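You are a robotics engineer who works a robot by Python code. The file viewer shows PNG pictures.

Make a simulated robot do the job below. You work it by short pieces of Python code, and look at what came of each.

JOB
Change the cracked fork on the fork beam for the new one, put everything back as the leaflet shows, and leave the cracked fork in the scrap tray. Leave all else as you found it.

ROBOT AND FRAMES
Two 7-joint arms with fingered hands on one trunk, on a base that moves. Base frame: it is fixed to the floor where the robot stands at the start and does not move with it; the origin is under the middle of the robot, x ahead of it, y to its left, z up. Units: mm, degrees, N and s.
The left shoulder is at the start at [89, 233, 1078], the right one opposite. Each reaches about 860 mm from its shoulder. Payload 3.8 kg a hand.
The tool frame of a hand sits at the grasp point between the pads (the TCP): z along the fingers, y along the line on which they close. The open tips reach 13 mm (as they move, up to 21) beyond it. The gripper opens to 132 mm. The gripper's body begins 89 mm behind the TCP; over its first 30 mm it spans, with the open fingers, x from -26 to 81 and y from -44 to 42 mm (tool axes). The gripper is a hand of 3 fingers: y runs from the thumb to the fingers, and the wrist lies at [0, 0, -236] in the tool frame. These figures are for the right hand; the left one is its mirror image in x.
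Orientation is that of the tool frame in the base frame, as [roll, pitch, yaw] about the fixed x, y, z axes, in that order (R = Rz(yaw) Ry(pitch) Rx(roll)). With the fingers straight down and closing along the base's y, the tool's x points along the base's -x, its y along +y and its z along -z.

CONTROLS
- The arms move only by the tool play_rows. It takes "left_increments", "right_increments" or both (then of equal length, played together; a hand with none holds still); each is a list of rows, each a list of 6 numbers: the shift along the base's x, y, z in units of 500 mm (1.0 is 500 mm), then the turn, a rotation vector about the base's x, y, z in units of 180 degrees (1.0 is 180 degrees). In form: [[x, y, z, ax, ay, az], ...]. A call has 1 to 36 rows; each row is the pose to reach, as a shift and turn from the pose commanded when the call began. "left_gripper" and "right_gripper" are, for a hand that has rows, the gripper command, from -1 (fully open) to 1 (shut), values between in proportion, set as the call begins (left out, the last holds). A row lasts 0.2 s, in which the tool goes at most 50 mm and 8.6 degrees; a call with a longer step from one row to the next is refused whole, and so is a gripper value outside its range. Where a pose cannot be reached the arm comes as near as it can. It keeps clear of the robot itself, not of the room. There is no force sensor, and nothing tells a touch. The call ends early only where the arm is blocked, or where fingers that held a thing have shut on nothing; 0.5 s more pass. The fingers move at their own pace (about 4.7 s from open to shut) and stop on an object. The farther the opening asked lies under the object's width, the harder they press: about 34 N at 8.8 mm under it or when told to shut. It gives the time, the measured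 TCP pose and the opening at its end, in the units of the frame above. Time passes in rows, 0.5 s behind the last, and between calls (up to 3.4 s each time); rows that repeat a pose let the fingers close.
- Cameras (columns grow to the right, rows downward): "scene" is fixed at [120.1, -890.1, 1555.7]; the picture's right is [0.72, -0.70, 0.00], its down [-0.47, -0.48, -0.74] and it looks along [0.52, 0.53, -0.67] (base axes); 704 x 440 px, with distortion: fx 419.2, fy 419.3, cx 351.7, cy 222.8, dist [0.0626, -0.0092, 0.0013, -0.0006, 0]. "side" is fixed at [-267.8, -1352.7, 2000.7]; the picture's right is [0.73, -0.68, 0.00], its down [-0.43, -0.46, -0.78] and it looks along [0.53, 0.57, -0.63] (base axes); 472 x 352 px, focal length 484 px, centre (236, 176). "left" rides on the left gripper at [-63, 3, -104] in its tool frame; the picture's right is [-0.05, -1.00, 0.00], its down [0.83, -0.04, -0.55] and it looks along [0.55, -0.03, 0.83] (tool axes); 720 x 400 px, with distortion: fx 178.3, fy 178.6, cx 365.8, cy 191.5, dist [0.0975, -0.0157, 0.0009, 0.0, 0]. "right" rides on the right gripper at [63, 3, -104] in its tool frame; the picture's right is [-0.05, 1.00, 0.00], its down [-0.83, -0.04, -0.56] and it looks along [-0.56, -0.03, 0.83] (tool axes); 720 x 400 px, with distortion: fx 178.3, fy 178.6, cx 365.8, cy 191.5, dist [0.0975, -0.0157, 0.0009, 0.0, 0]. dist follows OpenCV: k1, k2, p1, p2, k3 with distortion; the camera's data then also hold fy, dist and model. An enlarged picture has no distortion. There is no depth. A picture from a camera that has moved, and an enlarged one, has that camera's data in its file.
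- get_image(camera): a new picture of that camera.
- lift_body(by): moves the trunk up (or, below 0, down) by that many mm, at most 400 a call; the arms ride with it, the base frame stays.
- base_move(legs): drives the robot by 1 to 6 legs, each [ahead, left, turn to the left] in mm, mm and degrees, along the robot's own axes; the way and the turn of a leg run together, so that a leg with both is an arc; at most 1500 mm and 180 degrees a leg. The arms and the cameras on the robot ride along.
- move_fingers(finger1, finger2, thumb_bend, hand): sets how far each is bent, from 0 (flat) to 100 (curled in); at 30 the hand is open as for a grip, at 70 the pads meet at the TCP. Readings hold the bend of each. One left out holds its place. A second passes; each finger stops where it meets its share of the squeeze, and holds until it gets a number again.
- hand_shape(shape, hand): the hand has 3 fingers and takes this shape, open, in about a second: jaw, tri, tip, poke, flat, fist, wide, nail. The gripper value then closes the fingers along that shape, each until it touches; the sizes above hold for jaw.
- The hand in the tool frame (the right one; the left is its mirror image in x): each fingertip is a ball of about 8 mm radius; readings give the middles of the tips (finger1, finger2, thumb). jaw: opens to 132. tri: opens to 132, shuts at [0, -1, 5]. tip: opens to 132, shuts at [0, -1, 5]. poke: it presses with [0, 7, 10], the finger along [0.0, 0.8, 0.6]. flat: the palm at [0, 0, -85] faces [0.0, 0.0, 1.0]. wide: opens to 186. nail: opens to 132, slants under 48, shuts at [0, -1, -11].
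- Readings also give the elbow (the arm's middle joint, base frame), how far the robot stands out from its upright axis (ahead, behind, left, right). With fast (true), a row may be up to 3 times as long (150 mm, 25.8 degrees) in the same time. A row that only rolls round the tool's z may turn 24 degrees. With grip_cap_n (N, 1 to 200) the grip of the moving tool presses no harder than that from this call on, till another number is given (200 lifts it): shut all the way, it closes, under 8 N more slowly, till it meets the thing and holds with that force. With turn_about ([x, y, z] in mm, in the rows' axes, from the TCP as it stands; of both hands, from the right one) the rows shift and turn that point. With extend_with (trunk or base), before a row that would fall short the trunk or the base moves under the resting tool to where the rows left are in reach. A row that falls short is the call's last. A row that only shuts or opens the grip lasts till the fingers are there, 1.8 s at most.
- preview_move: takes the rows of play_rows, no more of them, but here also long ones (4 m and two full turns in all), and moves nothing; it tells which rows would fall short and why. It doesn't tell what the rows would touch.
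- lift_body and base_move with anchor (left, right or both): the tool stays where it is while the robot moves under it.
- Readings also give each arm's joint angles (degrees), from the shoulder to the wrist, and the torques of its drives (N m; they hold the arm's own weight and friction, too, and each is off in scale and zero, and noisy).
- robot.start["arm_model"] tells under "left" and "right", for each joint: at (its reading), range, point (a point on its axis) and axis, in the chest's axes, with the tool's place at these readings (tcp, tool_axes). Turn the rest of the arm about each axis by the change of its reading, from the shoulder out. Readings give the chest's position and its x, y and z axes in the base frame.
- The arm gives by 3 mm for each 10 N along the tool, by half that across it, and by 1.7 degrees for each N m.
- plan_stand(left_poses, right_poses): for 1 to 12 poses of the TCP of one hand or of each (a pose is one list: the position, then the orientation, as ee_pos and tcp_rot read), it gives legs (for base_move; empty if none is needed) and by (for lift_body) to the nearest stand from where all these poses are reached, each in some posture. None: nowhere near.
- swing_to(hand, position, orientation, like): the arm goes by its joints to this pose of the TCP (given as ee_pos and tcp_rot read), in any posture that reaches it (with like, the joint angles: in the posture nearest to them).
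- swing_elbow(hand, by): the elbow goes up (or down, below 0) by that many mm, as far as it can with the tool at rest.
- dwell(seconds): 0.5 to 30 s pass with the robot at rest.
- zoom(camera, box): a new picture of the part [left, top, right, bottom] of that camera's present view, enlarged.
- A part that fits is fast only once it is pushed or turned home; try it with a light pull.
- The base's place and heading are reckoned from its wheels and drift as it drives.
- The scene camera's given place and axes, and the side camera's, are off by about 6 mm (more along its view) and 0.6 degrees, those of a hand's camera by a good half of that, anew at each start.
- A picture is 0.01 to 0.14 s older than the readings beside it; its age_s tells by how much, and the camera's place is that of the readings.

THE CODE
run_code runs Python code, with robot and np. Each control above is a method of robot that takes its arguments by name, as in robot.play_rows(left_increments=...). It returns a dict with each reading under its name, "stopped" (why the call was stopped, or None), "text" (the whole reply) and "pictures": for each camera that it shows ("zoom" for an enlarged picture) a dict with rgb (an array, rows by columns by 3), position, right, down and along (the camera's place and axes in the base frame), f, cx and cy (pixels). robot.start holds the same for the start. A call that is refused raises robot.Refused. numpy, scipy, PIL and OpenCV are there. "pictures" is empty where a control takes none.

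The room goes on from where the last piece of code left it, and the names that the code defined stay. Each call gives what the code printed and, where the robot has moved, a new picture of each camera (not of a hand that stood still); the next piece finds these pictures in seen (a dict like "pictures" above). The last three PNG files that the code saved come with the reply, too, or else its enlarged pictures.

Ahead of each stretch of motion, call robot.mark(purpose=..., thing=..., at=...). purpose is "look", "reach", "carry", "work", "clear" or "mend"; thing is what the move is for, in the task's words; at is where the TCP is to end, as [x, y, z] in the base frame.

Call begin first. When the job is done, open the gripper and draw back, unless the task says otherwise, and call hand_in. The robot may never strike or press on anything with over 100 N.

Request:
begin()

```text
The code runs in /workdir/runs/start0.
time: 0.0
left_ee_pos: [480.6, 48.8, 1083.3]
left_tcp_rot: [180.0, 0.0, -179.9]
left_opening: 132.0
left_shape: jaw
left_bend: [30.0, 30.0, 30.0]
left_fingertips: [[-12.2, 72.9, 5.2], [11.1, 73.8, 5.1], [0.3, -75.7, 5.0]]
left_joint angles: [136.4, 48.7, -66.6, 85.8, -67.5, 109.1, -16.5]
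left_joint torques: [14.74, 3.02, 6.1, -2.18, 0.07, -0.05, 0.04]
left_elbow: [376.3, 307.1, 1211.6]
right_ee_pos: [314.2, -305.7, 1183.7]
right_tcp_rot: [179.9, 0.0, -179.9]
right_opening: 132.0
right_shape: jaw
right_bend: [30.0, 30.0, 30.0]
right_fingertips: [[12.5, 74.2, 5.4], [-12.3, 73.8, 5.4], [-0.5, -74.1, 3.2]]
right_joint angles: [44.0, 138.7, 21.4, 100.6, -33.6, 109.6, 126.6]
right_joint torques: [4.13, 5.49, 3.79, -4.43, 0.07, -0.06, -0.01]
right_elbow: [85.4, -451.6, 1296.1]
trunk travel left (down, up): [-365.0, 117.0]
robot x, y, heading: [2.5, -1.8, 0.0]
stands out: [567.0, 280.0, 376.0, 535.0]
chest position: [43.2, 0.2, 1064.8]
chest axes: [[0.8849, 0.0, -0.4657], [0.0, 1.0, 0.0], [0.4657, 0.0, 0.8849]]
at 0 s; pictures: scene, right, left, side
```

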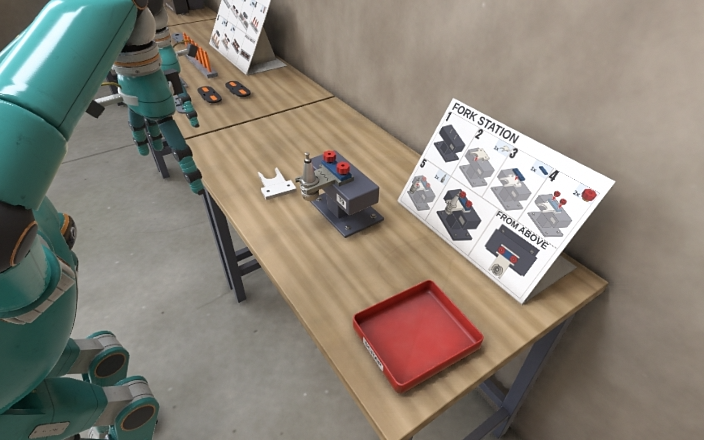

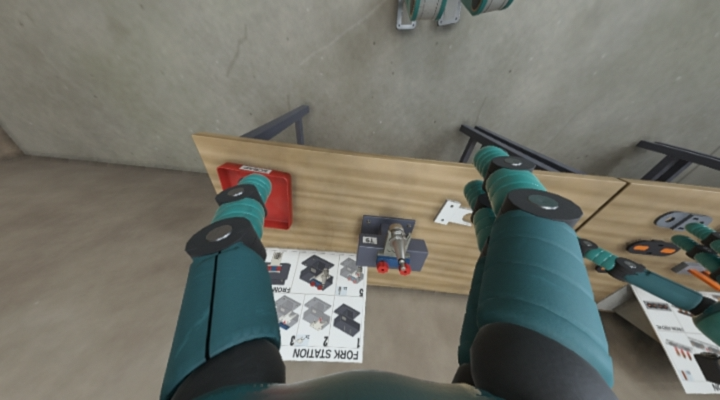

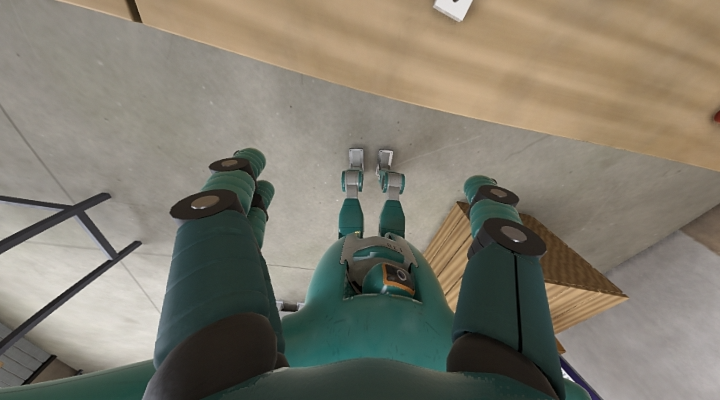

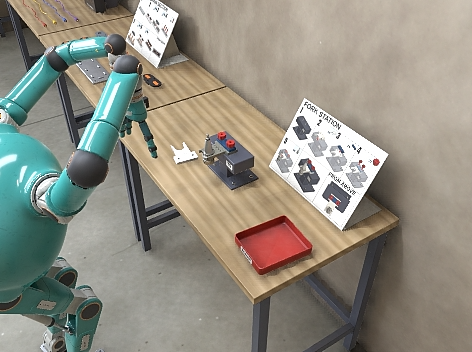

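```python
from PIL import Image
def z(cam, box, name):
    r = robot.zoom(camera=cam, box=box)
    p = r['pictures']['zoom']
    Image.fromarray(p['rgb']).save(name)
    return p
p1=z('scene',[390,90,625,310],'a.png')
p2=z('scene',[250,135,390,245],'b.png')
p3=z('right',[345,190,485,290],'c.png')
print(p1['rgb'].shape, {k:v for k,v in p1.items() if k!='rgb'})
print(robot.start.keys())
print(robot.start['arm_model'])
```

```text
(442, 704, 3) {'position': array([ 120.1, -890.1, 1555.7]), 'right': array([ 0.716 , -0.6981,  0.    ]), 'down': array([-0.4684, -0.4804, -0.7415]), 'along': array([ 0.5176,  0.5309, -0.6709]), 'f': 845.8, 'cx': 43.9, 'cy': 266.3, 'age_s': 0.035}
dict_keys(['stopped', 'text', 'time', 'left_ee_pos', 'left_tcp_rot', 'left_opening', 'left_shape', 'left_bend', 'left_fingertips', 'left_joint angles', 'left_joint torques', 'left_elbow', 'right_ee_pos', 'right_tcp_rot', 'right_opening', 'right_shape', 'right_bend', 'right_fingertips', 'right_joint angles', 'right_joint torques', 'right_elbow', 'trunk travel left (down, up)', 'robot x, y, heading', 'stands out', 'chest position', 'chest axes', 'pictures', 'arm_model'])
{'left': {'at': [136.44, 48.66, -66.59, 85.77, -67.48, 109.13, -16.49], 'range': [[-66.0, 170.0], [-23.0, 147.0], [-147.0, 147.0], [2.0, 144.0], [-164.0, 164.0], [-115.0, 115.0], [-172.0, 172.0]], 'point': [[20.0, 173.9, 0.0], [34.1, 232.5, 33.6], [90.9, 263.1, 105.6], [224.8, 306.9, 284.4], [250.2, 232.0, 345.2], [267.5, 48.8, 429.3], [293.1, 48.8, 380.7]], 'axis': [[0.0, -0.9553, -0.2955], [-0.7246, -0.2037, 0.6583], [-0.5878, -0.3161, -0.7447], [0.8079, -0.1813, -0.5607], [-0.0854, 0.9054, -0.4158], [0.8481, 0.2852, 0.4466], [-0.4661, 0.0005, 0.8847]], 'slides': [False, False, False, False, False, False, False], 'tcp': [377.6, 48.7, 220.2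], 'tool_axes': [[-0.8847, -0.0013, -0.4661], [-0.0009, 1.0, -0.001], [0.4661, -0.0005, -0.8847]]}, 'right': {'at': [44.0, 138.67, 21.41, 100.63, -33.58, 109.59, 126.62], 'range': [[-66.0, 170.0], [-23.0, 147.0], [-147.0, 147.0], [2.0, 144.0], [-164.0, 164.0], [-115.0, 115.0], [-172.0, 172.0]], 'point': [[20.0, -173.9, 0.0], [34.2, -241.2, 5.5], [-0.9, -309.3, 64.6], [-69.4, -455.1, 225.4], [-28.6, -419.7, 309.2], [75.1, -306.0, 440.6], [100.8, -306.0, 392.0]], 'axis': [[0.0, -0.9553, 0.2955], [-0.7194, -0.2053, -0.6636], [-0.3627, -0.7037, 0.6109], [-0.8141, 0.5583, 0.1597], [0.5126, 0.5617, 0.6495], [-0.5273, 0.8029, -0.2781], [0.4665, 0.0, -0.8845]], 'slides': [False, False, False, False, False, False, False], 'tcp': [185.4, -306.0, 231.6], 'tool_axes': [[-0.8845, 0.0004, -0.4665], [0.0004, 1.0, 0.0002], [0.4665, 0.0, -0.8845]]}}
at 0 s; pictures: a.png, b.png, c.png
```

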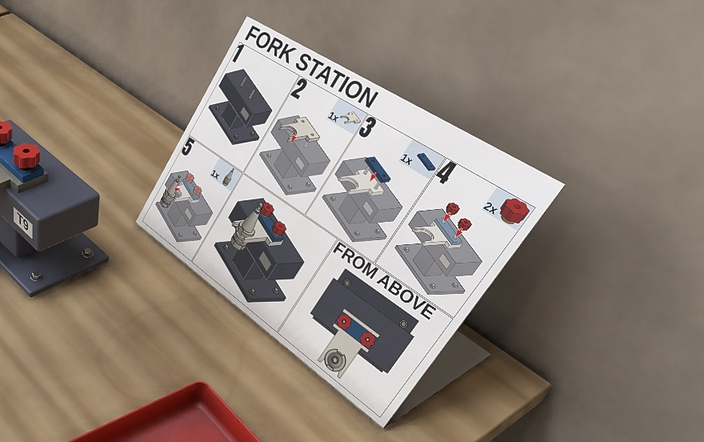

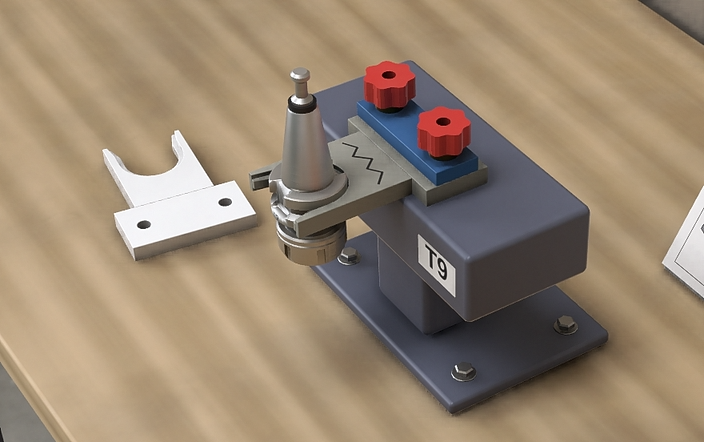

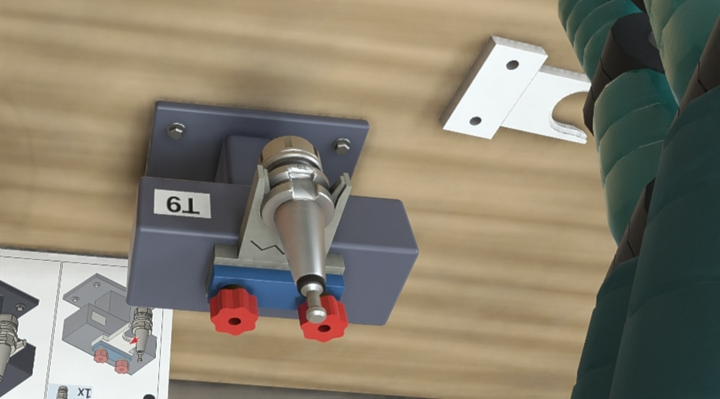

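```python
p1=z('scene',[425,110,510,190],'a.png')
p2=z('scene',[490,140,610,245],'b.png')
p3=z('scene',[395,150,500,250],'c.png')
```

```text
at 0 s; pictures: a.png, b.png, c.png
```

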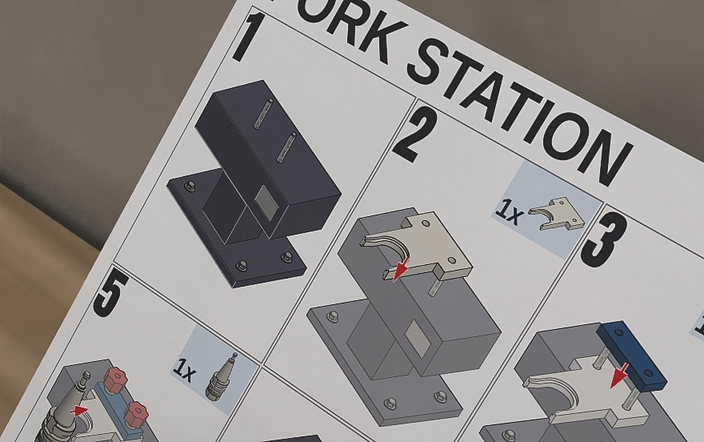

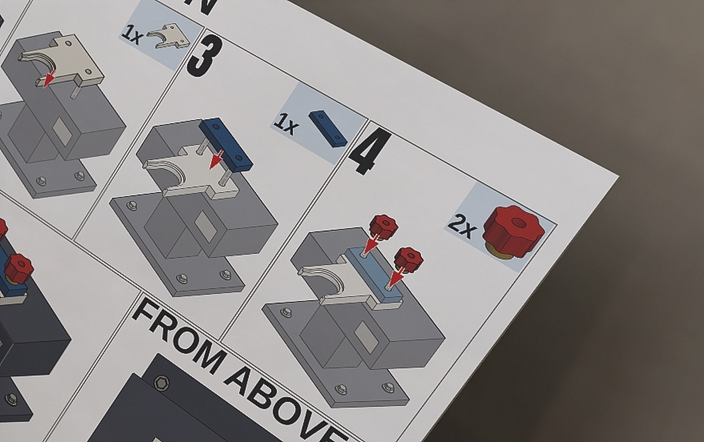

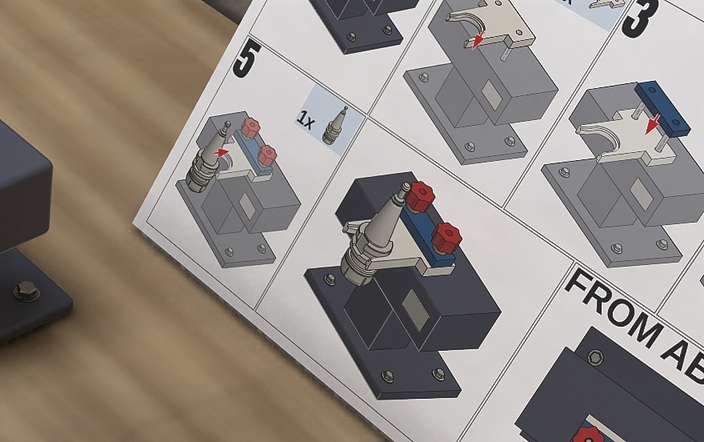

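```python
p1=z('scene',[470,195,560,290],'a.png')
p2=z('scene',[290,142,360,205],'b.png')
p3=z('scene',[252,160,302,205],'c.png')
print(p2['f'],p3['f'])
```

```text
2943.4 4126.1
at 0 s; pictures: a.png, b.png, c.png
```

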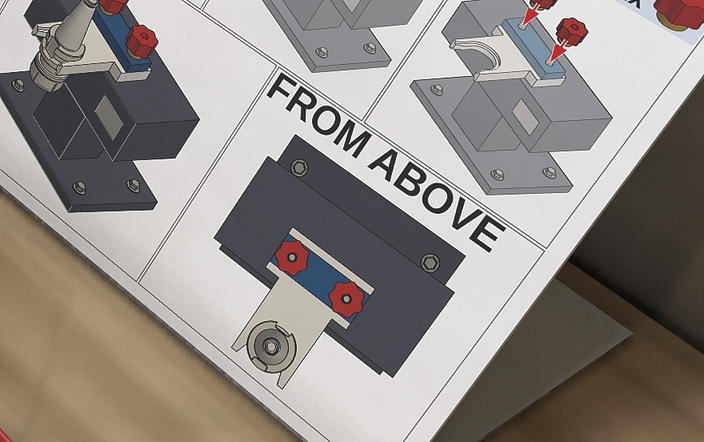

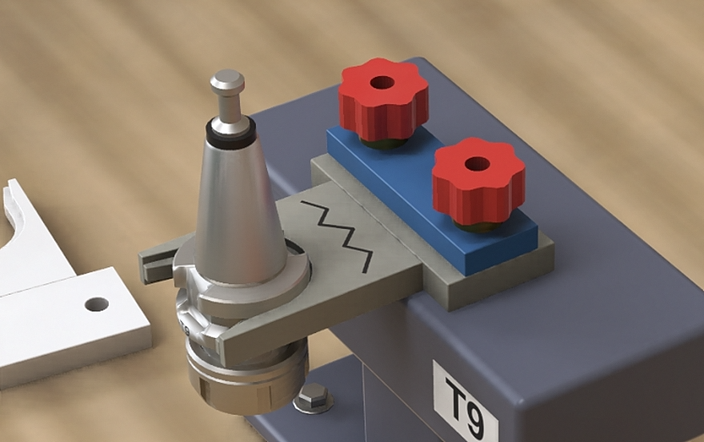

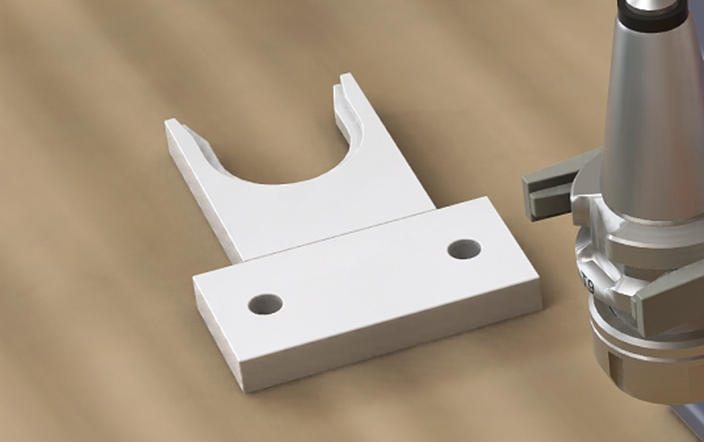

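```python
q1=z('side',[190,120,265,195],'a.png')
q2=z('right',[365,210,430,280],'b.png')
q3=z('right',[425,190,485,235],'c.png')
print(q1['f'],q2['f'],q3['f'])
```

```text
2269.5 1041.8 1609.3
at 0 s; pictures: a.png, b.png, c.png
```

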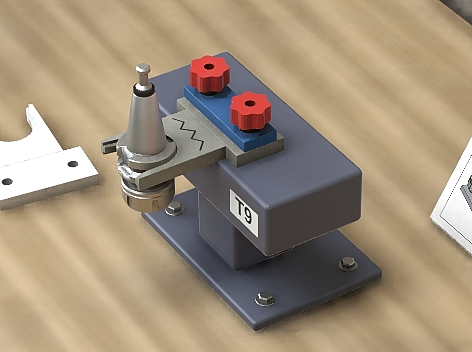

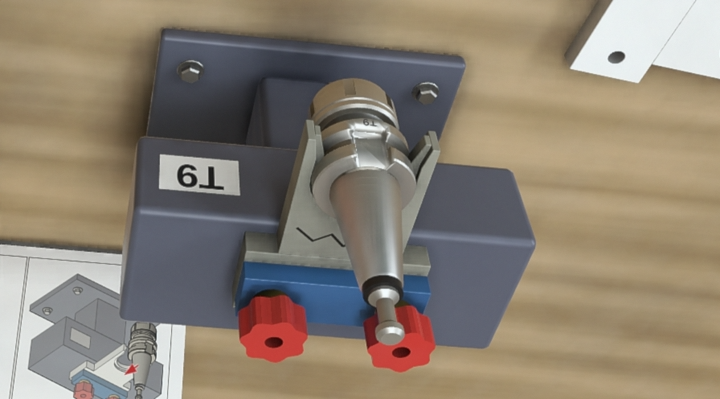

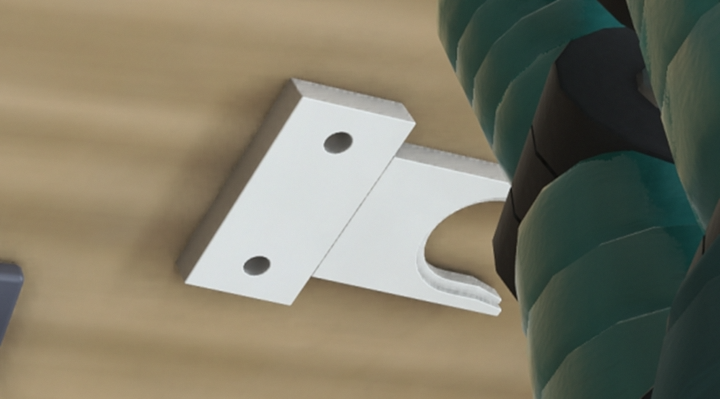

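```python
import cv2
def ray(p,u,v):
    if 'dist' in p and p.get('dist') is not None:
        K=np.array([[p['f'],0,p['cx']],[0,p.get('fy',p['f']),p['cy']],[0,0,1]])
        x,y=cv2.undistortPoints(np.array([[[u,v]]],float),K,np.array(p['dist'],float))[0,0]
    else:
        x=(u-p['cx'])/p['f']; y=(v-p['cy'])/p['f']
    d=np.array(p['right'])*x+np.array(p['down'])*y+np.array(p['along'])
    return np.array(p['position'],float), d/np.linalg.norm(d)
def tri(*obs):
    A=np.zeros((3,3));b=np.zeros(3);rs=[ray(*o) for o in obs]
    for o,d in rs:
        M=np.eye(3)-np.outer(d,d);A+=M;b+=M@o
    X=np.linalg.solve(A,b)
    return X.round(1),[round(float(np.linalg.norm(np.cross(X-o,d))),1) for o,d in rs]
def onz(p,u,v,zz):
    o,d=ray(p,u,v); return (o+d*(zz-o[2])/d[2])
def proj(p,X):
    d=np.array(X,float)-p['position']
    x=d@p['right']/(d@p['along']); y=d@p['down']/(d@p['along'])
    if p.get('dist') is not None:
        k1,k2,a,b,k3=p['dist'];r2=x*x+y*y;s=1+k1*r2+k2*r2*r2+k3*r2**3
        x,y=x*s+2*a*x*y+b*(r2+2*x*x), y*s+a*(r2+2*y*y)+2*b*x*y
    return np.array([p['cx']+p['f']*x,p['cy']+p.get('fy',p['f'])*y])
S_st,S_nf,D_st,R_st,R_nf=p2,p3,q1,q2,q3
print('kA',tri((p2,382,82),(q1,209,67),(q2,401,352)),tri((p2,382,82),(q2,401,352)))
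print('kB',tri((p2,477,163),(q1,250,103),(q2,274,342)),tri((p2,477,163),(q2,274,342)))
print('stud',tri((p2,227,77),(q1,143,66),(q2,390,334)),tri((p2,227,77),(q2,390,334)))
for a,b in [((264,304),(338,142)),((463,249),(257,265)),((192,276),(415,123)),((240,361),(302,96)),((540,277),(185,283)),((487,197),(291,305)),((346,73),(499,315)),((245,392),(294,78))]:
    print(a,tri((p3,*a),(q3,*b)))
print('bar', tri((p2,466,254),(q2,244,279)),tri((p2,327,132),(q2,431,293)))
print('fork',tri((p2,448,283),(q2,245,251)),tri((p2,311,160),(q2,431,266)),tri((p2,448,311),(q2,246,233)))
print({k:v for k,v in q2.items() if k!='rgb'})
print({k:v for k,v in robot.start['pictures']['right'].items() if k!='rgb'})
```

```text
kA (array([ 702.5, -224.7,  993.2]), [9.3, 6.9, 6.9]) (array([ 692.3, -226.3,  999.9]), [6.6, 6.6])
kB (array([ 692.9, -283.5,  992.6]), [9.5, 6.5, 6.4]) (array([ 683.5, -284. ,  998.5]), [6.6, 6.6])
stud (array([ 621.7, -241.8, 1038.6]), [8.8, 6.9, 5.0]) (array([ 612.5, -243.1, 1044. ]), [5.4, 5.4])
(264, 304) (array([608.3, -58.9, 838.7]), [7.9, 7.9])
(463, 249) (array([664.7, -77.2, 838.8]), [8.0, 8.0])
(192, 276) (array([600.9, -34.4, 839.2]), [7.9, 7.9])
(240, 361) (array([589.1, -74. , 836.9]), [7.7, 7.7])
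(540, 277) (array([ 673.5, -101.7,  837.6]), [8.1, 8.1])
(487, 197) (array([686. , -61. , 838.4]), [8.3, 8.3])
(346, 73) (array([691.3,  14.8, 842.5]), [8.3, 8.3])
(245, 392) (array([590.7, -71.6, 823.8]), [8.0, 8.0])
bar (array([ 667.1, -296.2,  976.1]), [7.1, 7.1]) (array([ 681. , -209.1,  977. ]), [7.2, 7.2])
fork (array([ 659.9, -294.9,  966.6]), [6.7, 6.7]) (array([ 674.4, -207.5,  967.2]), [7.0, 7.0]) (array([ 660.8, -294. ,  954.7]), [7.5, 7.5])
{'position': array([ 252.2, -303.9, 1285. ]), 'right': array([0.0522, 0.9986, 0.001 ]), 'down': array([ 0.8306, -0.0439,  0.5551]), 'along': array([ 0.5544, -0.0282, -0.8318]), 'f': 1041.8, 'cx': 177.1, 'cy': -106.3, 'age_s': 0.028}
{'position': array([ 252.2, -303.9, 1285. ]), 'right': array([0.0522, 0.9986, 0.001 ]), 'down': array([ 0.8306, -0.0439,  0.5551]), 'along': array([ 0.5544, -0.0282, -0.8318]), 'f': 178.3, 'cx': 365.8, 'cy': 191.5, 'fy': 178.6, 'dist': array([ 0.0975, -0.0157,  0.0009,  0.    ,  0.    ]), 'model': 'radial', 'age_s': 0.028}
at 0 s; pictures: none, as the robot has not moved
```

```python
from scipy.spatial.transform import Rotation as Rot
st=robot.start
def Rm(rpy): return Rot.from_euler('xyz',rpy,degrees=True).as_matrix()
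def tips(r,h): return np.array(r[h+'_ee_pos'])+np.array(r[h+'_fingertips'])@Rm(r[h+'_tcp_rot']).T
sc=st['pictures']['scene']; sd=st['pictures']['side']
for h in('left','right'):
    print(h,tips(st,h).round(1),[proj(sc,t).round(1) for t in tips(st,h)],[proj(sd,t).round(1) for t in tips(st,h)])
S_h0=z('scene',[110,85,230,205],'a.png')
D_h0=z('side',[105,95,175,165],'b.png')
for h in('left','right'):
    print(h,[proj(S_h0,t).round(1) for t in tips(st,h)],[proj(D_h0,t).round(1) for t in tips(st,h)])
S_tr=z('scene',[340,270,500,400],'c.png')
for uv in [(187,138),(380,438),(608,282),(333,97)]: print('table',onz(sc,*uv,825).round())
for uv in [(353,317),(431,280),(486,337),(399,388)]: print('tray',onz(sc,*uv,850).round())
for uv in [(398,201),(523,303)]: print('leaf',onz(sc,*uv,825).round())
```

```text
left [[ 492.7  121.7 1078.1]
 [ 469.4  122.6 1078.2]
 [ 480.4  -26.9 1078.3]] [array([173.5,  98.7]), array([164.3, 101.5]), array([200.3, 122.1])] [array([116.7,  98.7]), array([111.2, 100.7]), array([136.3, 115.2])]
right [[ 301.6 -231.5 1178.4]
 [ 326.4 -231.9 1178.4]
 [ 314.8 -379.8 1180.4]] [array([150.1, 148.6]), array([164.8, 143.2]), array([204.7, 183.5])] [array([120.4, 134.8]), array([127.5, 131.8]), array([152.7, 154. ])]
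left [array([363.7,  52.2]), array([330.5,  62.7]), array([459.5, 136.3])] [array([118.9,  18.5]), array([91.3, 28.8]), array([217.3, 101.6])]
right [array([278.1, 234.8]), array([330.8, 214.5]), array([474.1, 361.8])] [array([137.5, 200.4]), array([173. , 184.8]), array([300. , 296.6])]
table [586. 366. 825.]
table [ 350. -721.  825.]
table [ 954. -846.  825.]
table [1137.  257.  825.]
tray [ 470. -535.  850.]
tray [ 659. -585.  850.]
tray [ 621. -744.  850.]
tray [ 425. -695.  850.]
leaf [ 838. -337.  825.]
leaf [ 767. -747.  825.]
at 0 s; pictures: a.png, b.png, c.png
```

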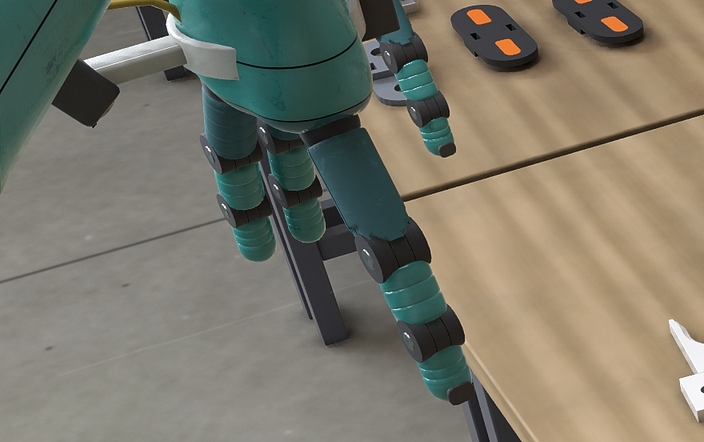

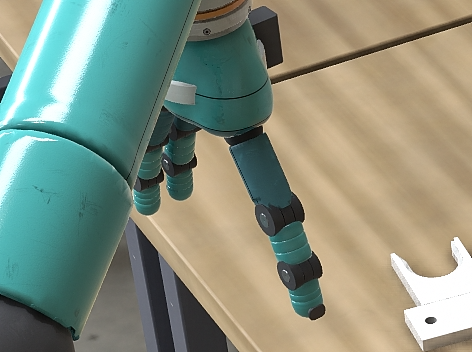

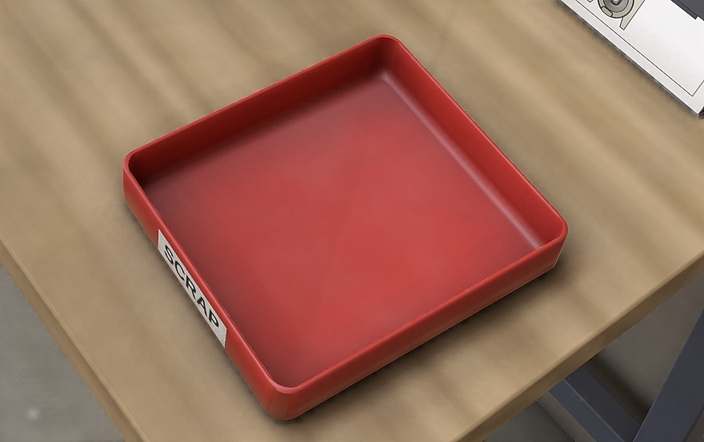

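```python
from scipy.optimize import least_squares
OBS=[] # (cam, pic, name, u, v)
KNOWN={}
def add(cam,p,d):
    for k,uv in d.items(): OBS.append((cam,p,k,uv[0],uv[1]))
add('scene',S_st,dict(kA=(382,82),kB=(477,163),ps=(227,77),barFB=(466,254),barFA=(327,132),ofFB=(448,283),ofFA=(311,160),ofFBb=(448,311),boltFA=(313,391)))
add('side',D_st,dict(kA=(209,67),kB=(250,103),ps=(143,66),boltFB=(265,296),boltFA=(174,205),nh1=(7,181),nh2=(73,164)))
add('right',R_st,dict(kA=(401,352),kB=(274,342),ps=(390,334),barFB=(244,279),barFA=(431,293),ofFB=(245,251),ofFA=(431,266),ofFBb=(246,233),boltFB=(188,73),boltFA=(428,96)))
add('scene',S_nf,dict(nh1=(264,304),nh2=(463,249),nc1=(192,276),nc2=(240,361),nc3=(540,277),nc4=(487,197),nc2b=(245,392)))
add('right',R_nf,dict(nh1=(338,142),nh2=(257,265),nc1=(415,123),nc2=(302,96),nc3=(185,283),nc4=(291,305),nc2b=(294,78)))
tr=tips(st,'right');tl=tips(st,'left')
KNOWN.update(t0=tr[0],t1=tr[1],t2=tr[2],t3=tl[2])
add('scene',S_h0,dict(t0=(256,244),t1=(307,226),t2=(446,381),t3=(438,143)))
add('side',D_h0,dict(t0=(146,202),t1=(180,187),t2=(307,302)))
CAMS=['scene','side','right','left']
COR={c:np.zeros(6) for c in CAMS}
def cor(p,c):
    c=COR[c] if isinstance(c,str) else c
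    B=np.array([p['right'],p['down'],p['along']],float).T
    q=dict(p);q['position']=np.array(p['position'])+B@c[:3]
    B2=B@Rot.from_rotvec(np.radians(c[3:])).as_matrix()
    q['right'],q['down'],q['along']=B2.T
    return q
def BA(extra=None,show=True):
    names=sorted({o[2] for o in OBS if sum(1 for x in OBS if x[2]==o[2])>1 or o[2] in KNOWN})
    X0=[KNOWN[n] if n in KNOWN else tri(*[(cor(o[1],o[0]),o[3],o[4]) for o in OBS if o[2]==n])[0] for n in names]
    idx={n:i for i,n in enumerate(names)};nc=len(CAMS)
    def f(x):
        C={c:x[6*i:6*i+6] for i,c in enumerate(CAMS)};X=x[6*nc:].reshape(-1,3);r=[];cache={}
        for c,p,n,u,v in OBS:
            if n not in idx: continue
            if id(p) not in cache: cache[id(p)]=cor(p,C[c])
            r+=list((proj(cache[id(p)],X[idx[n]])-(u,v))/1.5)
        for c in CAMS:
            s=(2.5,0.25) if c in('left','right') else (5,0.5)
            r+=list(C[c][:3]/s[0])+list(C[c][3:]/s[1])
        for n in KNOWN:
            if n in idx: r+=list((X[idx[n]]-KNOWN[n])/0.8)
        if extra: r+=list(extra({n:X[idx[n]] for n in names}))
        return np.array(r)
    s=least_squares(f,np.r_[np.concatenate([COR[c] for c in CAMS]),np.ravel(X0)])
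    for i,c in enumerate(CAMS): COR[c]=s.x[6*i:6*i+6]
    P={n:s.x[6*nc:].reshape(-1,3)[idx[n]] for n in names}
    if show:
        print('cost',s.cost,len(s.fun),{c:COR[c].round(2) for c in CAMS})
        for n in names: print(n,P[n].round(1))
    return P
def ex(P):
    g=[['kA','kB'],['barFA','barFB'],['ofFA','ofFB'],['boltFA','boltFB'],['nh1','nh2','nc1','nc2','nc3','nc4']]
    return [(P[a][2]-P[l[0]][2])/0.2 for l in g for a in l[1:]]
np.set_printoptions(suppress=True,linewidth=160)
P=BA(ex)
AM=st['arm_model']
def fk(h,q):
    m=AM[h];T=np.eye(4);pts=[]
    for i in range(7):
        a=np.array(m['axis'][i]);a=a/np.linalg.norm(a);p=np.array(m['point'][i]);R=Rot.from_rotvec(a*np.radians(q[i]-m['at'][i])).as_matrix()
        pts.append(T[:3,:3]@p+T[:3,3])
        E=np.eye(4);E[:3,:3]=R;E[:3,3]=p-R@p;T=T@E
    return T[:3,:3]@np.array(m['tcp'])+T[:3,3],T[:3,:3]@np.array(m['tool_axes']).T,pts
rp=[[612,-243,990,180,0,170],[690,-226,995,180,0,170],[683,-284,995,180,0,170],[690,-255,1060,180,0,170],[650,-30,838,180,0,72],[545,-640,850,180,0,170],[540,-380,900,180,0,170]]
print(robot.plan_stand(right_poses=rp)['text'])
```

```text
cost 15.594082462216731 139 {'scene': array([ 4.6 , -4.93,  4.45,  0.27,  0.38, -0.38]), 'side': array([-3.83,  0.84, -1.91,  0.14,  0.02, -0.25]), 'right': array([-0.84,  0.92,  1.39,  0.24, -0.31, -0.05]), 'left': array([ 0.,  0.,  0., -0., -0.,  0.])}
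barFA [ 693.6 -208.9  973.3]
barFB [ 678.6 -297.3  973.3]
boltFA [ 702.4 -182.2  835. ]
boltFB [ 676.2 -323.1  835. ]
kA [ 705.5 -225.9  996.1]
kB [ 695.1 -285.1  996.1]
nc1 [614.3 -30.8 831.4]
nc2 [600.8 -72.7 831.3]
nc2b [602.3 -70.4 818.1]
nc3 [ 686.8 -100.1  831.3]
nc4 [700.1 -58.3 831.3]
nh1 [621.4 -56.  831.3]
nh2 [678.9 -74.4 831.4]
ofFA [ 686.7 -207.5  963.8]
ofFB [ 671.3 -296.   963.8]
ofFBb [ 671.5 -295.5  952.4]
ps [ 624.7 -242.8 1040.8]
t0 [ 302.5 -231.7 1178.6]
t1 [ 326.5 -231.9 1178.4]
t2 [ 314.  -380.2 1179.5]
t3 [ 480.   -26.3 1079. ]
legs: [[225.0, 0.0, 0.0]]
by: 0.0
at 0 s; pictures: scene, side
```

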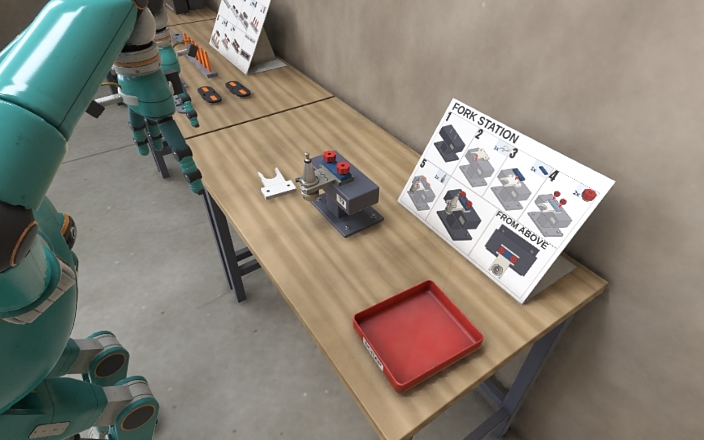

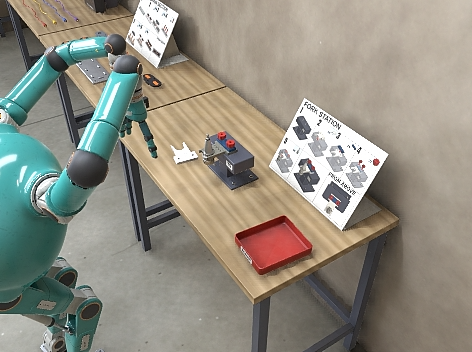

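```python
L0=st['pictures']['left'];R0=cor(st['pictures']['right'],'right');S0=cor(sc,'scene');D0=cor(sd,'side')
for uv in [(458,202),(420,275),(500,210),(349,149),(394,150)]: print('floor',uv,onz(L0,*uv,0).round())
print(ray(L0,626,296),ray(L0,555,335))
for uv in [(307,107),(462,127)]: print('legs',onz(R0,*uv,0).round())
for uv in [(193,132),(627,179)]: print('edge',onz(R0,*uv,819).round())
print('knee',tri((S0,112,362),(D0,65,277)),tri((S0,143,413),(D0,87,309)))
z('left',[400,150,720,400],'a.png')
def ik(h,pos,R,q0,chest_p,chest_R):
    lo,hi=np.array(AM[h]['range']).T
    def f(q):
        t,Rr,_=fk(h,q)
        return np.r_[chest_R@t+chest_p-pos,300*Rot.from_matrix(chest_R@Rr@R.T).as_rotvec(),0.02*(q-q0)]
    s=least_squares(f,np.clip(q0,lo+1,hi-1),bounds=(lo,hi));return s.x,np.linalg.norm(s.fun[:6])
for base in [(150,-440,-10)]:
    Rb=Rm([0,0,base[2]]);cp=Rb@np.array(st['chest position'])+[base[0],base[1],0];cR=Rb@np.array(st['chest axes']).T
    q=np.array(st['left_joint angles'])
    for p in [[625,-243,1080,180],[625,-243,990,260],[565,-233,990,260],[540,-130,900,260],[700,-255,990,260],[700,-255,1050,260],[665,-250,960,350],[570,-610,850,300],[660,-30,835,252]]:
        q,e=ik('left',np.array(p[:3]),Rm([180,0,p[3]]),q,cp,cR);print(p,q.round(),round(e,1),(cR@fk('left',q)[2][3]+cp).round())
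```

```text
floor (458, 202) [-309. -742.    0.]
floor (420, 275) [-1330.  -653.     0.]
floor (500, 210) [ -369. -1094.     0.]
floor (349, 149) [ 96. 144.   0.]
floor (394, 150) [ 105. -165.    0.]
(array([ 542.2,   53.1, 1186. ]), array([-0.53351729, -0.78348319, -0.31861166])) (array([ 542.2,   53.1, 1186. ]), array([-0.70675667, -0.65148625, -0.275791  ]))
legs [ 431. -699.    0.]
legs [613. 322.   0.]
edge [ 366. -732.  819.]
edge [556. 373. 819.]
knee (array([ 97.5,  84. , 397.5]), [4.5, 4.5]) (array([  94. , -100.5,  365.8]), [8.7, 8.7])
[625, -243, 1080, 180] [130.  87. -64. 106. -62. 112. -24.] 0.0 [ 489.   -8. 1190.]
[625, -243, 990, 260] [125.  91. -74. 116. -67.  98.  55.] 0.0 [ 477.   11. 1173.]
[565, -233, 990, 260] [126.  99. -72. 128. -63.  97.  61.] 0.0 [ 442.   35. 1176.]
[540, -130, 900, 260] [117. 121. -84. 137. -74.  84.  41.] 0.0 [ 331.   82. 1160.]
[700, -255, 990, 260] [129.  82. -82.  99. -71.  97.  46.] 0.0 [ 512.  -27. 1181.]
[700, -255, 1050, 260] [135.  80. -80.  93. -68. 105.  45.] 0.0 [ 513.  -39. 1200.]
[665, -250, 960, 350] [132.  87. -89. 110. -70.  91. 140.] 0.0 [ 492.   -7. 1184.]
[570, -610, 850, 300] [129.  27. -88.  90. -78.  79. 128.] 0.0 [ 584. -316. 1137.]
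[660, -30, 835, 252] [ 115.  110. -101.  104.  -78.   73.    8.] 0.0 [ 389.   70. 1150.]
at 0 s; pictures: a.png
```

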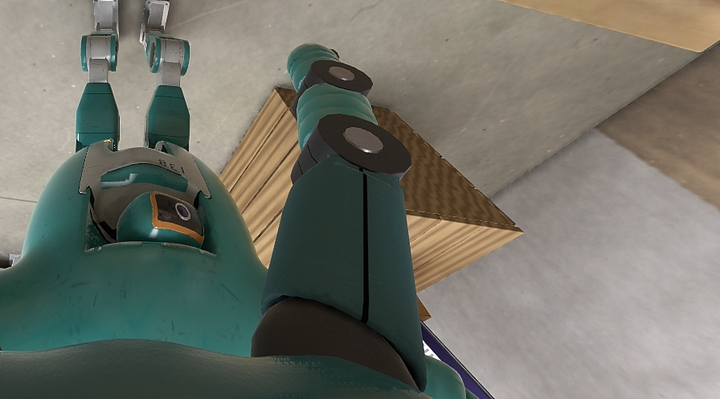

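```python
robot.mark(purpose='reach',thing='tool holder in the cracked fork',at=[625,-243,990])
r=robot.base_move(legs=[[160,-440,0]])
print(r['text'])
```

```text
time: 4.4
left_ee_pos: [636.9, -392.6, 1082.2]
left_tcp_rot: [180.0, 0.1, 179.8]
left_opening: 132.0
left_shape: jaw
left_bend: [30.0, 30.0, 30.0]
left_fingertips: [[-12.2, 72.9, 5.2], [11.1, 73.8, 5.1], [0.3, -75.7, 5.0]]
left_joint angles: [136.4, 48.6, -66.6, 85.8, -67.5, 109.1, -16.5]
left_joint torques: [14.45, 3.42, 5.91, -1.98, 0.07, -0.03, 0.03]
left_elbow: [533.6, -133.9, 1210.8]
right_ee_pos: [470.3, -747.1, 1181.4]
right_tcp_rot: [179.9, 0.1, 179.7]
right_opening: 132.0
right_shape: jaw
right_bend: [30.0, 30.0, 30.0]
right_fingertips: [[12.5, 74.2, 5.4], [-12.3, 73.8, 5.4], [-0.5, -74.1, 3.2]]
right_joint angles: [44.0, 138.7, 21.4, 100.6, -33.6, 109.6, 126.6]
right_joint torques: [4.32, 6.09, 3.58, -4.29, 0.05, -0.08, 0.01]
right_elbow: [240.9, -893.0, 1295.1]
trunk travel left (down, up): [-365.0, 117.0]
robot x, y, heading: [156.0, -439.1, -0.7]
stands out: [568.0, 280.0, 375.0, 536.0]
chest position: [199.2, -438.8, 1064.7]
chest axes: [[0.8849, -0.0044, -0.4658], [0.0052, 1.0, 0.0004], [0.4658, -0.0028, 0.8849]]
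at 4 s; pictures: scene, right, left, side
```

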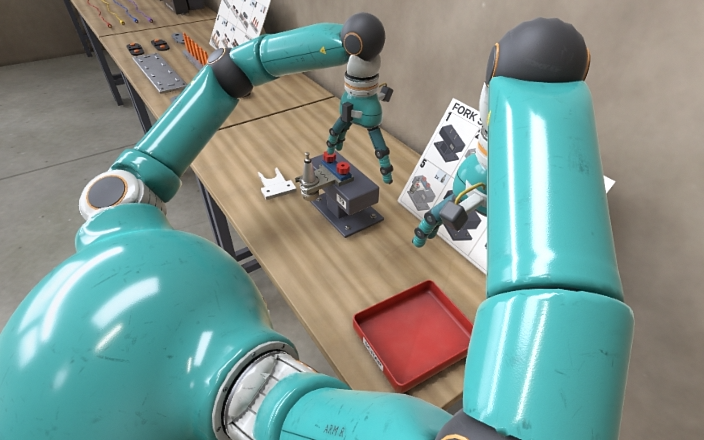

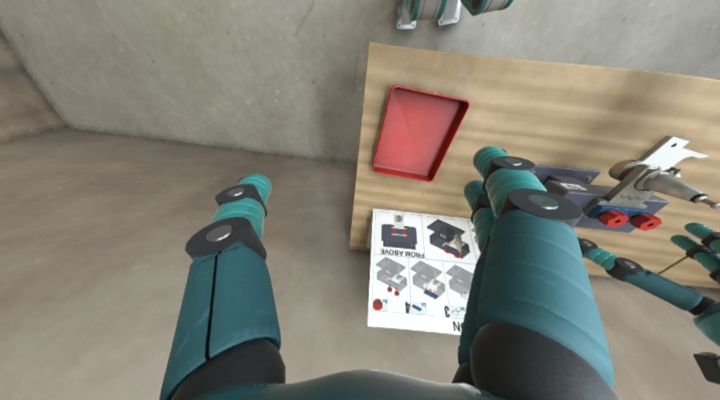

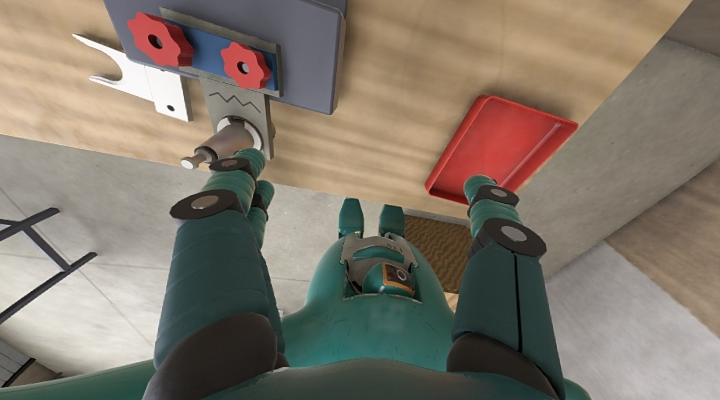

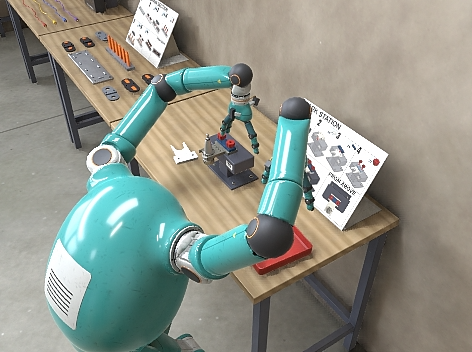

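```python
last=r; r1=r
L1=z('left',[115,0,295,180],'a.png')
R1=z('right',[580,125,720,240],'b.png')
S_h1=z('scene',[310,120,410,195],'c.png')
print([proj(cor(S_h1,'scene'),t).round(1) for t in tips(r,'left')])
for n in ['kA','kB','ps','nh1','nh2','nc1','nc2','barFB','ofFB']: print(n,proj(L1,P[n]).round(),proj(cor(R1,'right'),P[n]).round())
```

```text
[array([223.5, 167.6]), array([173.7, 190.6]), array([504.7, 359.1])]
kA [246.  89.] [349. 342.]
kB [426. 134.] [251. 333.]
ps [304. 355.] [553. 279.]
nh1 [271. 233.] [417.  77.]
nh2 [256. 146.] [331. 153.]
nc1 [243. 241.] [464.  65.]
nc2 [306. 262.] [414.  50.]
barFB [495. 182.] [206. 286.]
ofFB [504. 198.] [200. 266.]
at 4 s; pictures: a.png, b.png, c.png
```

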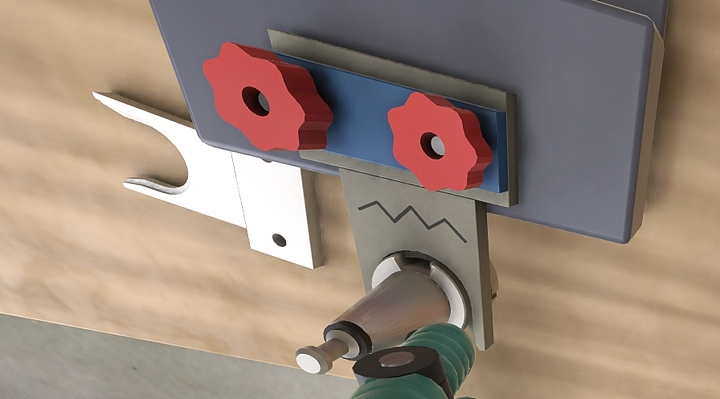

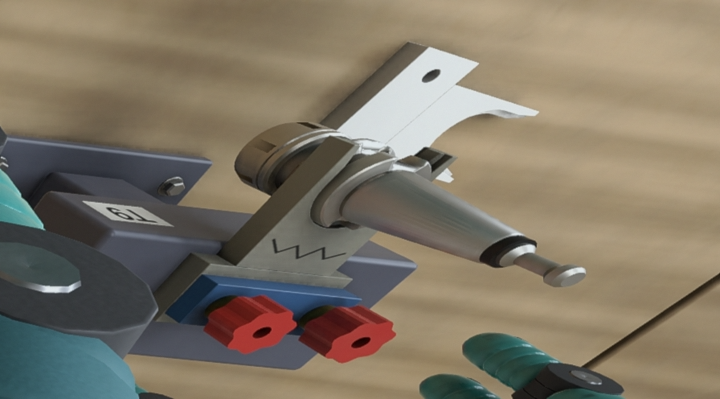

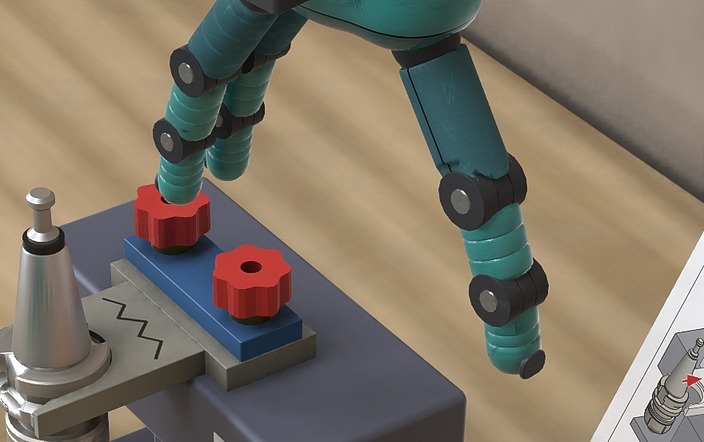

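```python
OBS[:]=[(('right0' if o[0]=='right' else o[0]),)+o[1:] for o in OBS if o[2] not in('t0','t1','t2','t3')]
CAMS.append('right0');COR['right0']=COR['right'].copy();KNOWN.clear()
tl=tips(r1,'left');KNOWN.update(t4=tl[0],t5=tl[1],t6=tl[2])
add('scene',S_h1,dict(t4=(228,161),t5=(180,184),t6=(511,351)))
add('left',L1,dict(kA=(255,101),kB=(433,145),ps=(308,362),nh1=(279,240),nc1=(250,248),nc2=(313,268),barFB=(499,192),ofFB=(509,207),ofRB=(507,92),ofRA=(268,29),barRB=(497,113),nc2b=(324,264)))
add('right',R1,dict(kA=(361,342),kB=(262,334),ps=(568,278),nh1=(431,76),nc1=(479,63),nc2=(428,47),barFB=(217,286),ofFB=(211,265),nc2b=(409,41),barRB=(181,322)))
add('scene',S_st,dict(ofRB=(554,243),barRB=(538,226)))
def ex(P):
    g=[['kA','kB'],['barFA','barFB','barRB'],['ofFA','ofFB','ofRA','ofRB'],['boltFA','boltFB'],['nh1','nh2','nc1','nc2','nc3','nc4']]
    return [(P[a][2]-P[l[0]][2])/0.2 for l in g for a in l[1:] if a in P]
P=BA(ex)
z('left',[180,105,280,180],'a.png');z('left',[120,10,280,95],'b.png');z('right',[610,140,680,200],'c.png')
```

```text
cost 16.682304467787343 182 {'scene': array([ 3.02, -1.09,  3.29,  0.36,  0.34, -0.37]), 'side': array([-2.08,  0.79, -0.04,  0.09, -0.1 , -0.17]), 'right': array([-3.31, -1.51,  1.79,  0.19, -0.41, -0.11]), 'left': array([ 0.43, -0.22,  1.84,  0.01, -0.23, -0.23]), 'right0': array([ 0.03, -0.55,  0.71,  0.33, -0.57, -0.03])}
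barFA [ 688.9 -210.9  974.1]
barFB [ 674.1 -298.7  974.1]
barRB [ 702.2 -303.8  974.1]
boltFA [ 697.1 -184.8  837. ]
boltFB [ 671.2 -324.8  837. ]
kA [ 701.  -227.7  996.6]
kB [ 690.8 -286.7  996.6]
nc1 [608.8 -35.1 834.5]
nc2 [595.4 -76.8 834.4]
nc2b [595.9 -75.5 822.5]
nc3 [ 680.7 -104.1  834.4]
nc4 [694.  -62.6 834.4]
nh1 [615.9 -60.2 834.4]
nh2 [672.9 -78.5 834.5]
ofFA [ 682.1 -209.4  964.4]
ofFB [ 666.8 -297.4  964.5]
ofFBb [ 667.2 -297.   953. ]
ofRB [ 709.4 -305.3  964.4]
ps [ 621.3 -243.7 1040.6]
t4 [ 649.2 -319.4 1077.2]
t5 [ 626.2 -318.7 1077.2]
t6 [ 636.5 -468.3 1077.4]
at 4 s; pictures: a.png, b.png, c.png
```

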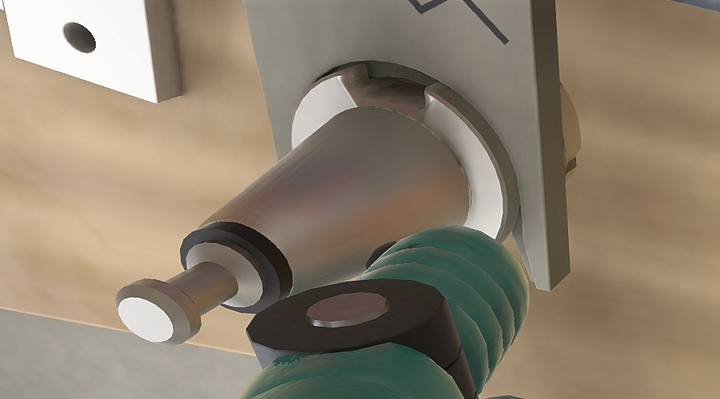

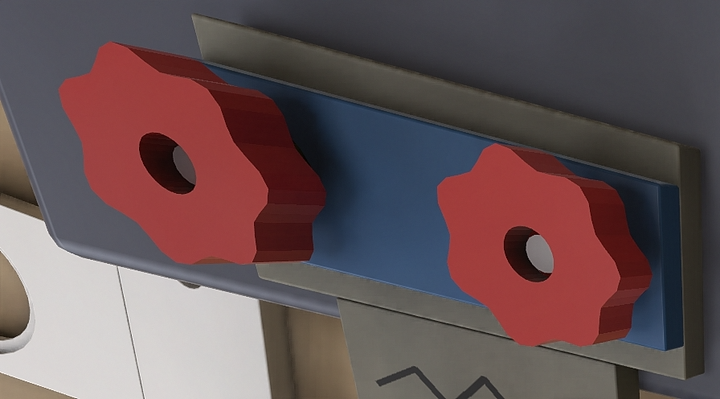

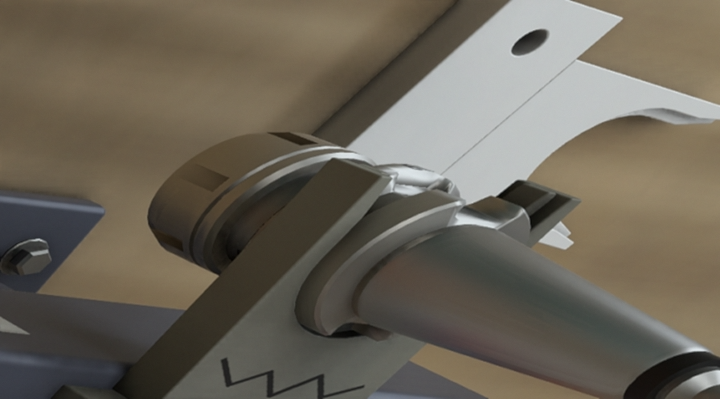

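```python
def circ(c,rad,n=60):
    a=np.linspace(0,2*np.pi,n);return np.array(c)+rad*np.c_[np.cos(a),np.sin(a),0*a]
def overlay(p,cam,curves,name,s=2):
    im=cv2.resize(np.ascontiguousarray(p['rgb']),None,fx=s,fy=s,interpolation=cv2.INTER_CUBIC);q=cor(p,cam)
    for c in curves:
        pts=np.array([proj(q,x) for x in c])*s
        cv2.polylines(im,[np.round(pts*16).astype(np.int32)],False,(0,255,0),1,cv2.LINE_AA,4)
    Image.fromarray(im).save(name)
H=P['ps'][:2]
cs=[circ([*H,zz],rr) for zz,rr in [(1040.6,4),(1017,8.8),(969,15.9),(967,23),(917,21)]]
for k in('kA','kB'): cs+=[circ([*P[k][:2],zz],rr) for zz,rr in [(996.6,16),(982,16),(974,9),(991,4)]]
overlay(S_st,'scene',cs,'a.png');overlay(R1,'right',cs,'b.png');overlay(L1,'left',cs,'c.png')
```

```text
at 4 s; pictures: a.png, b.png, c.png
```

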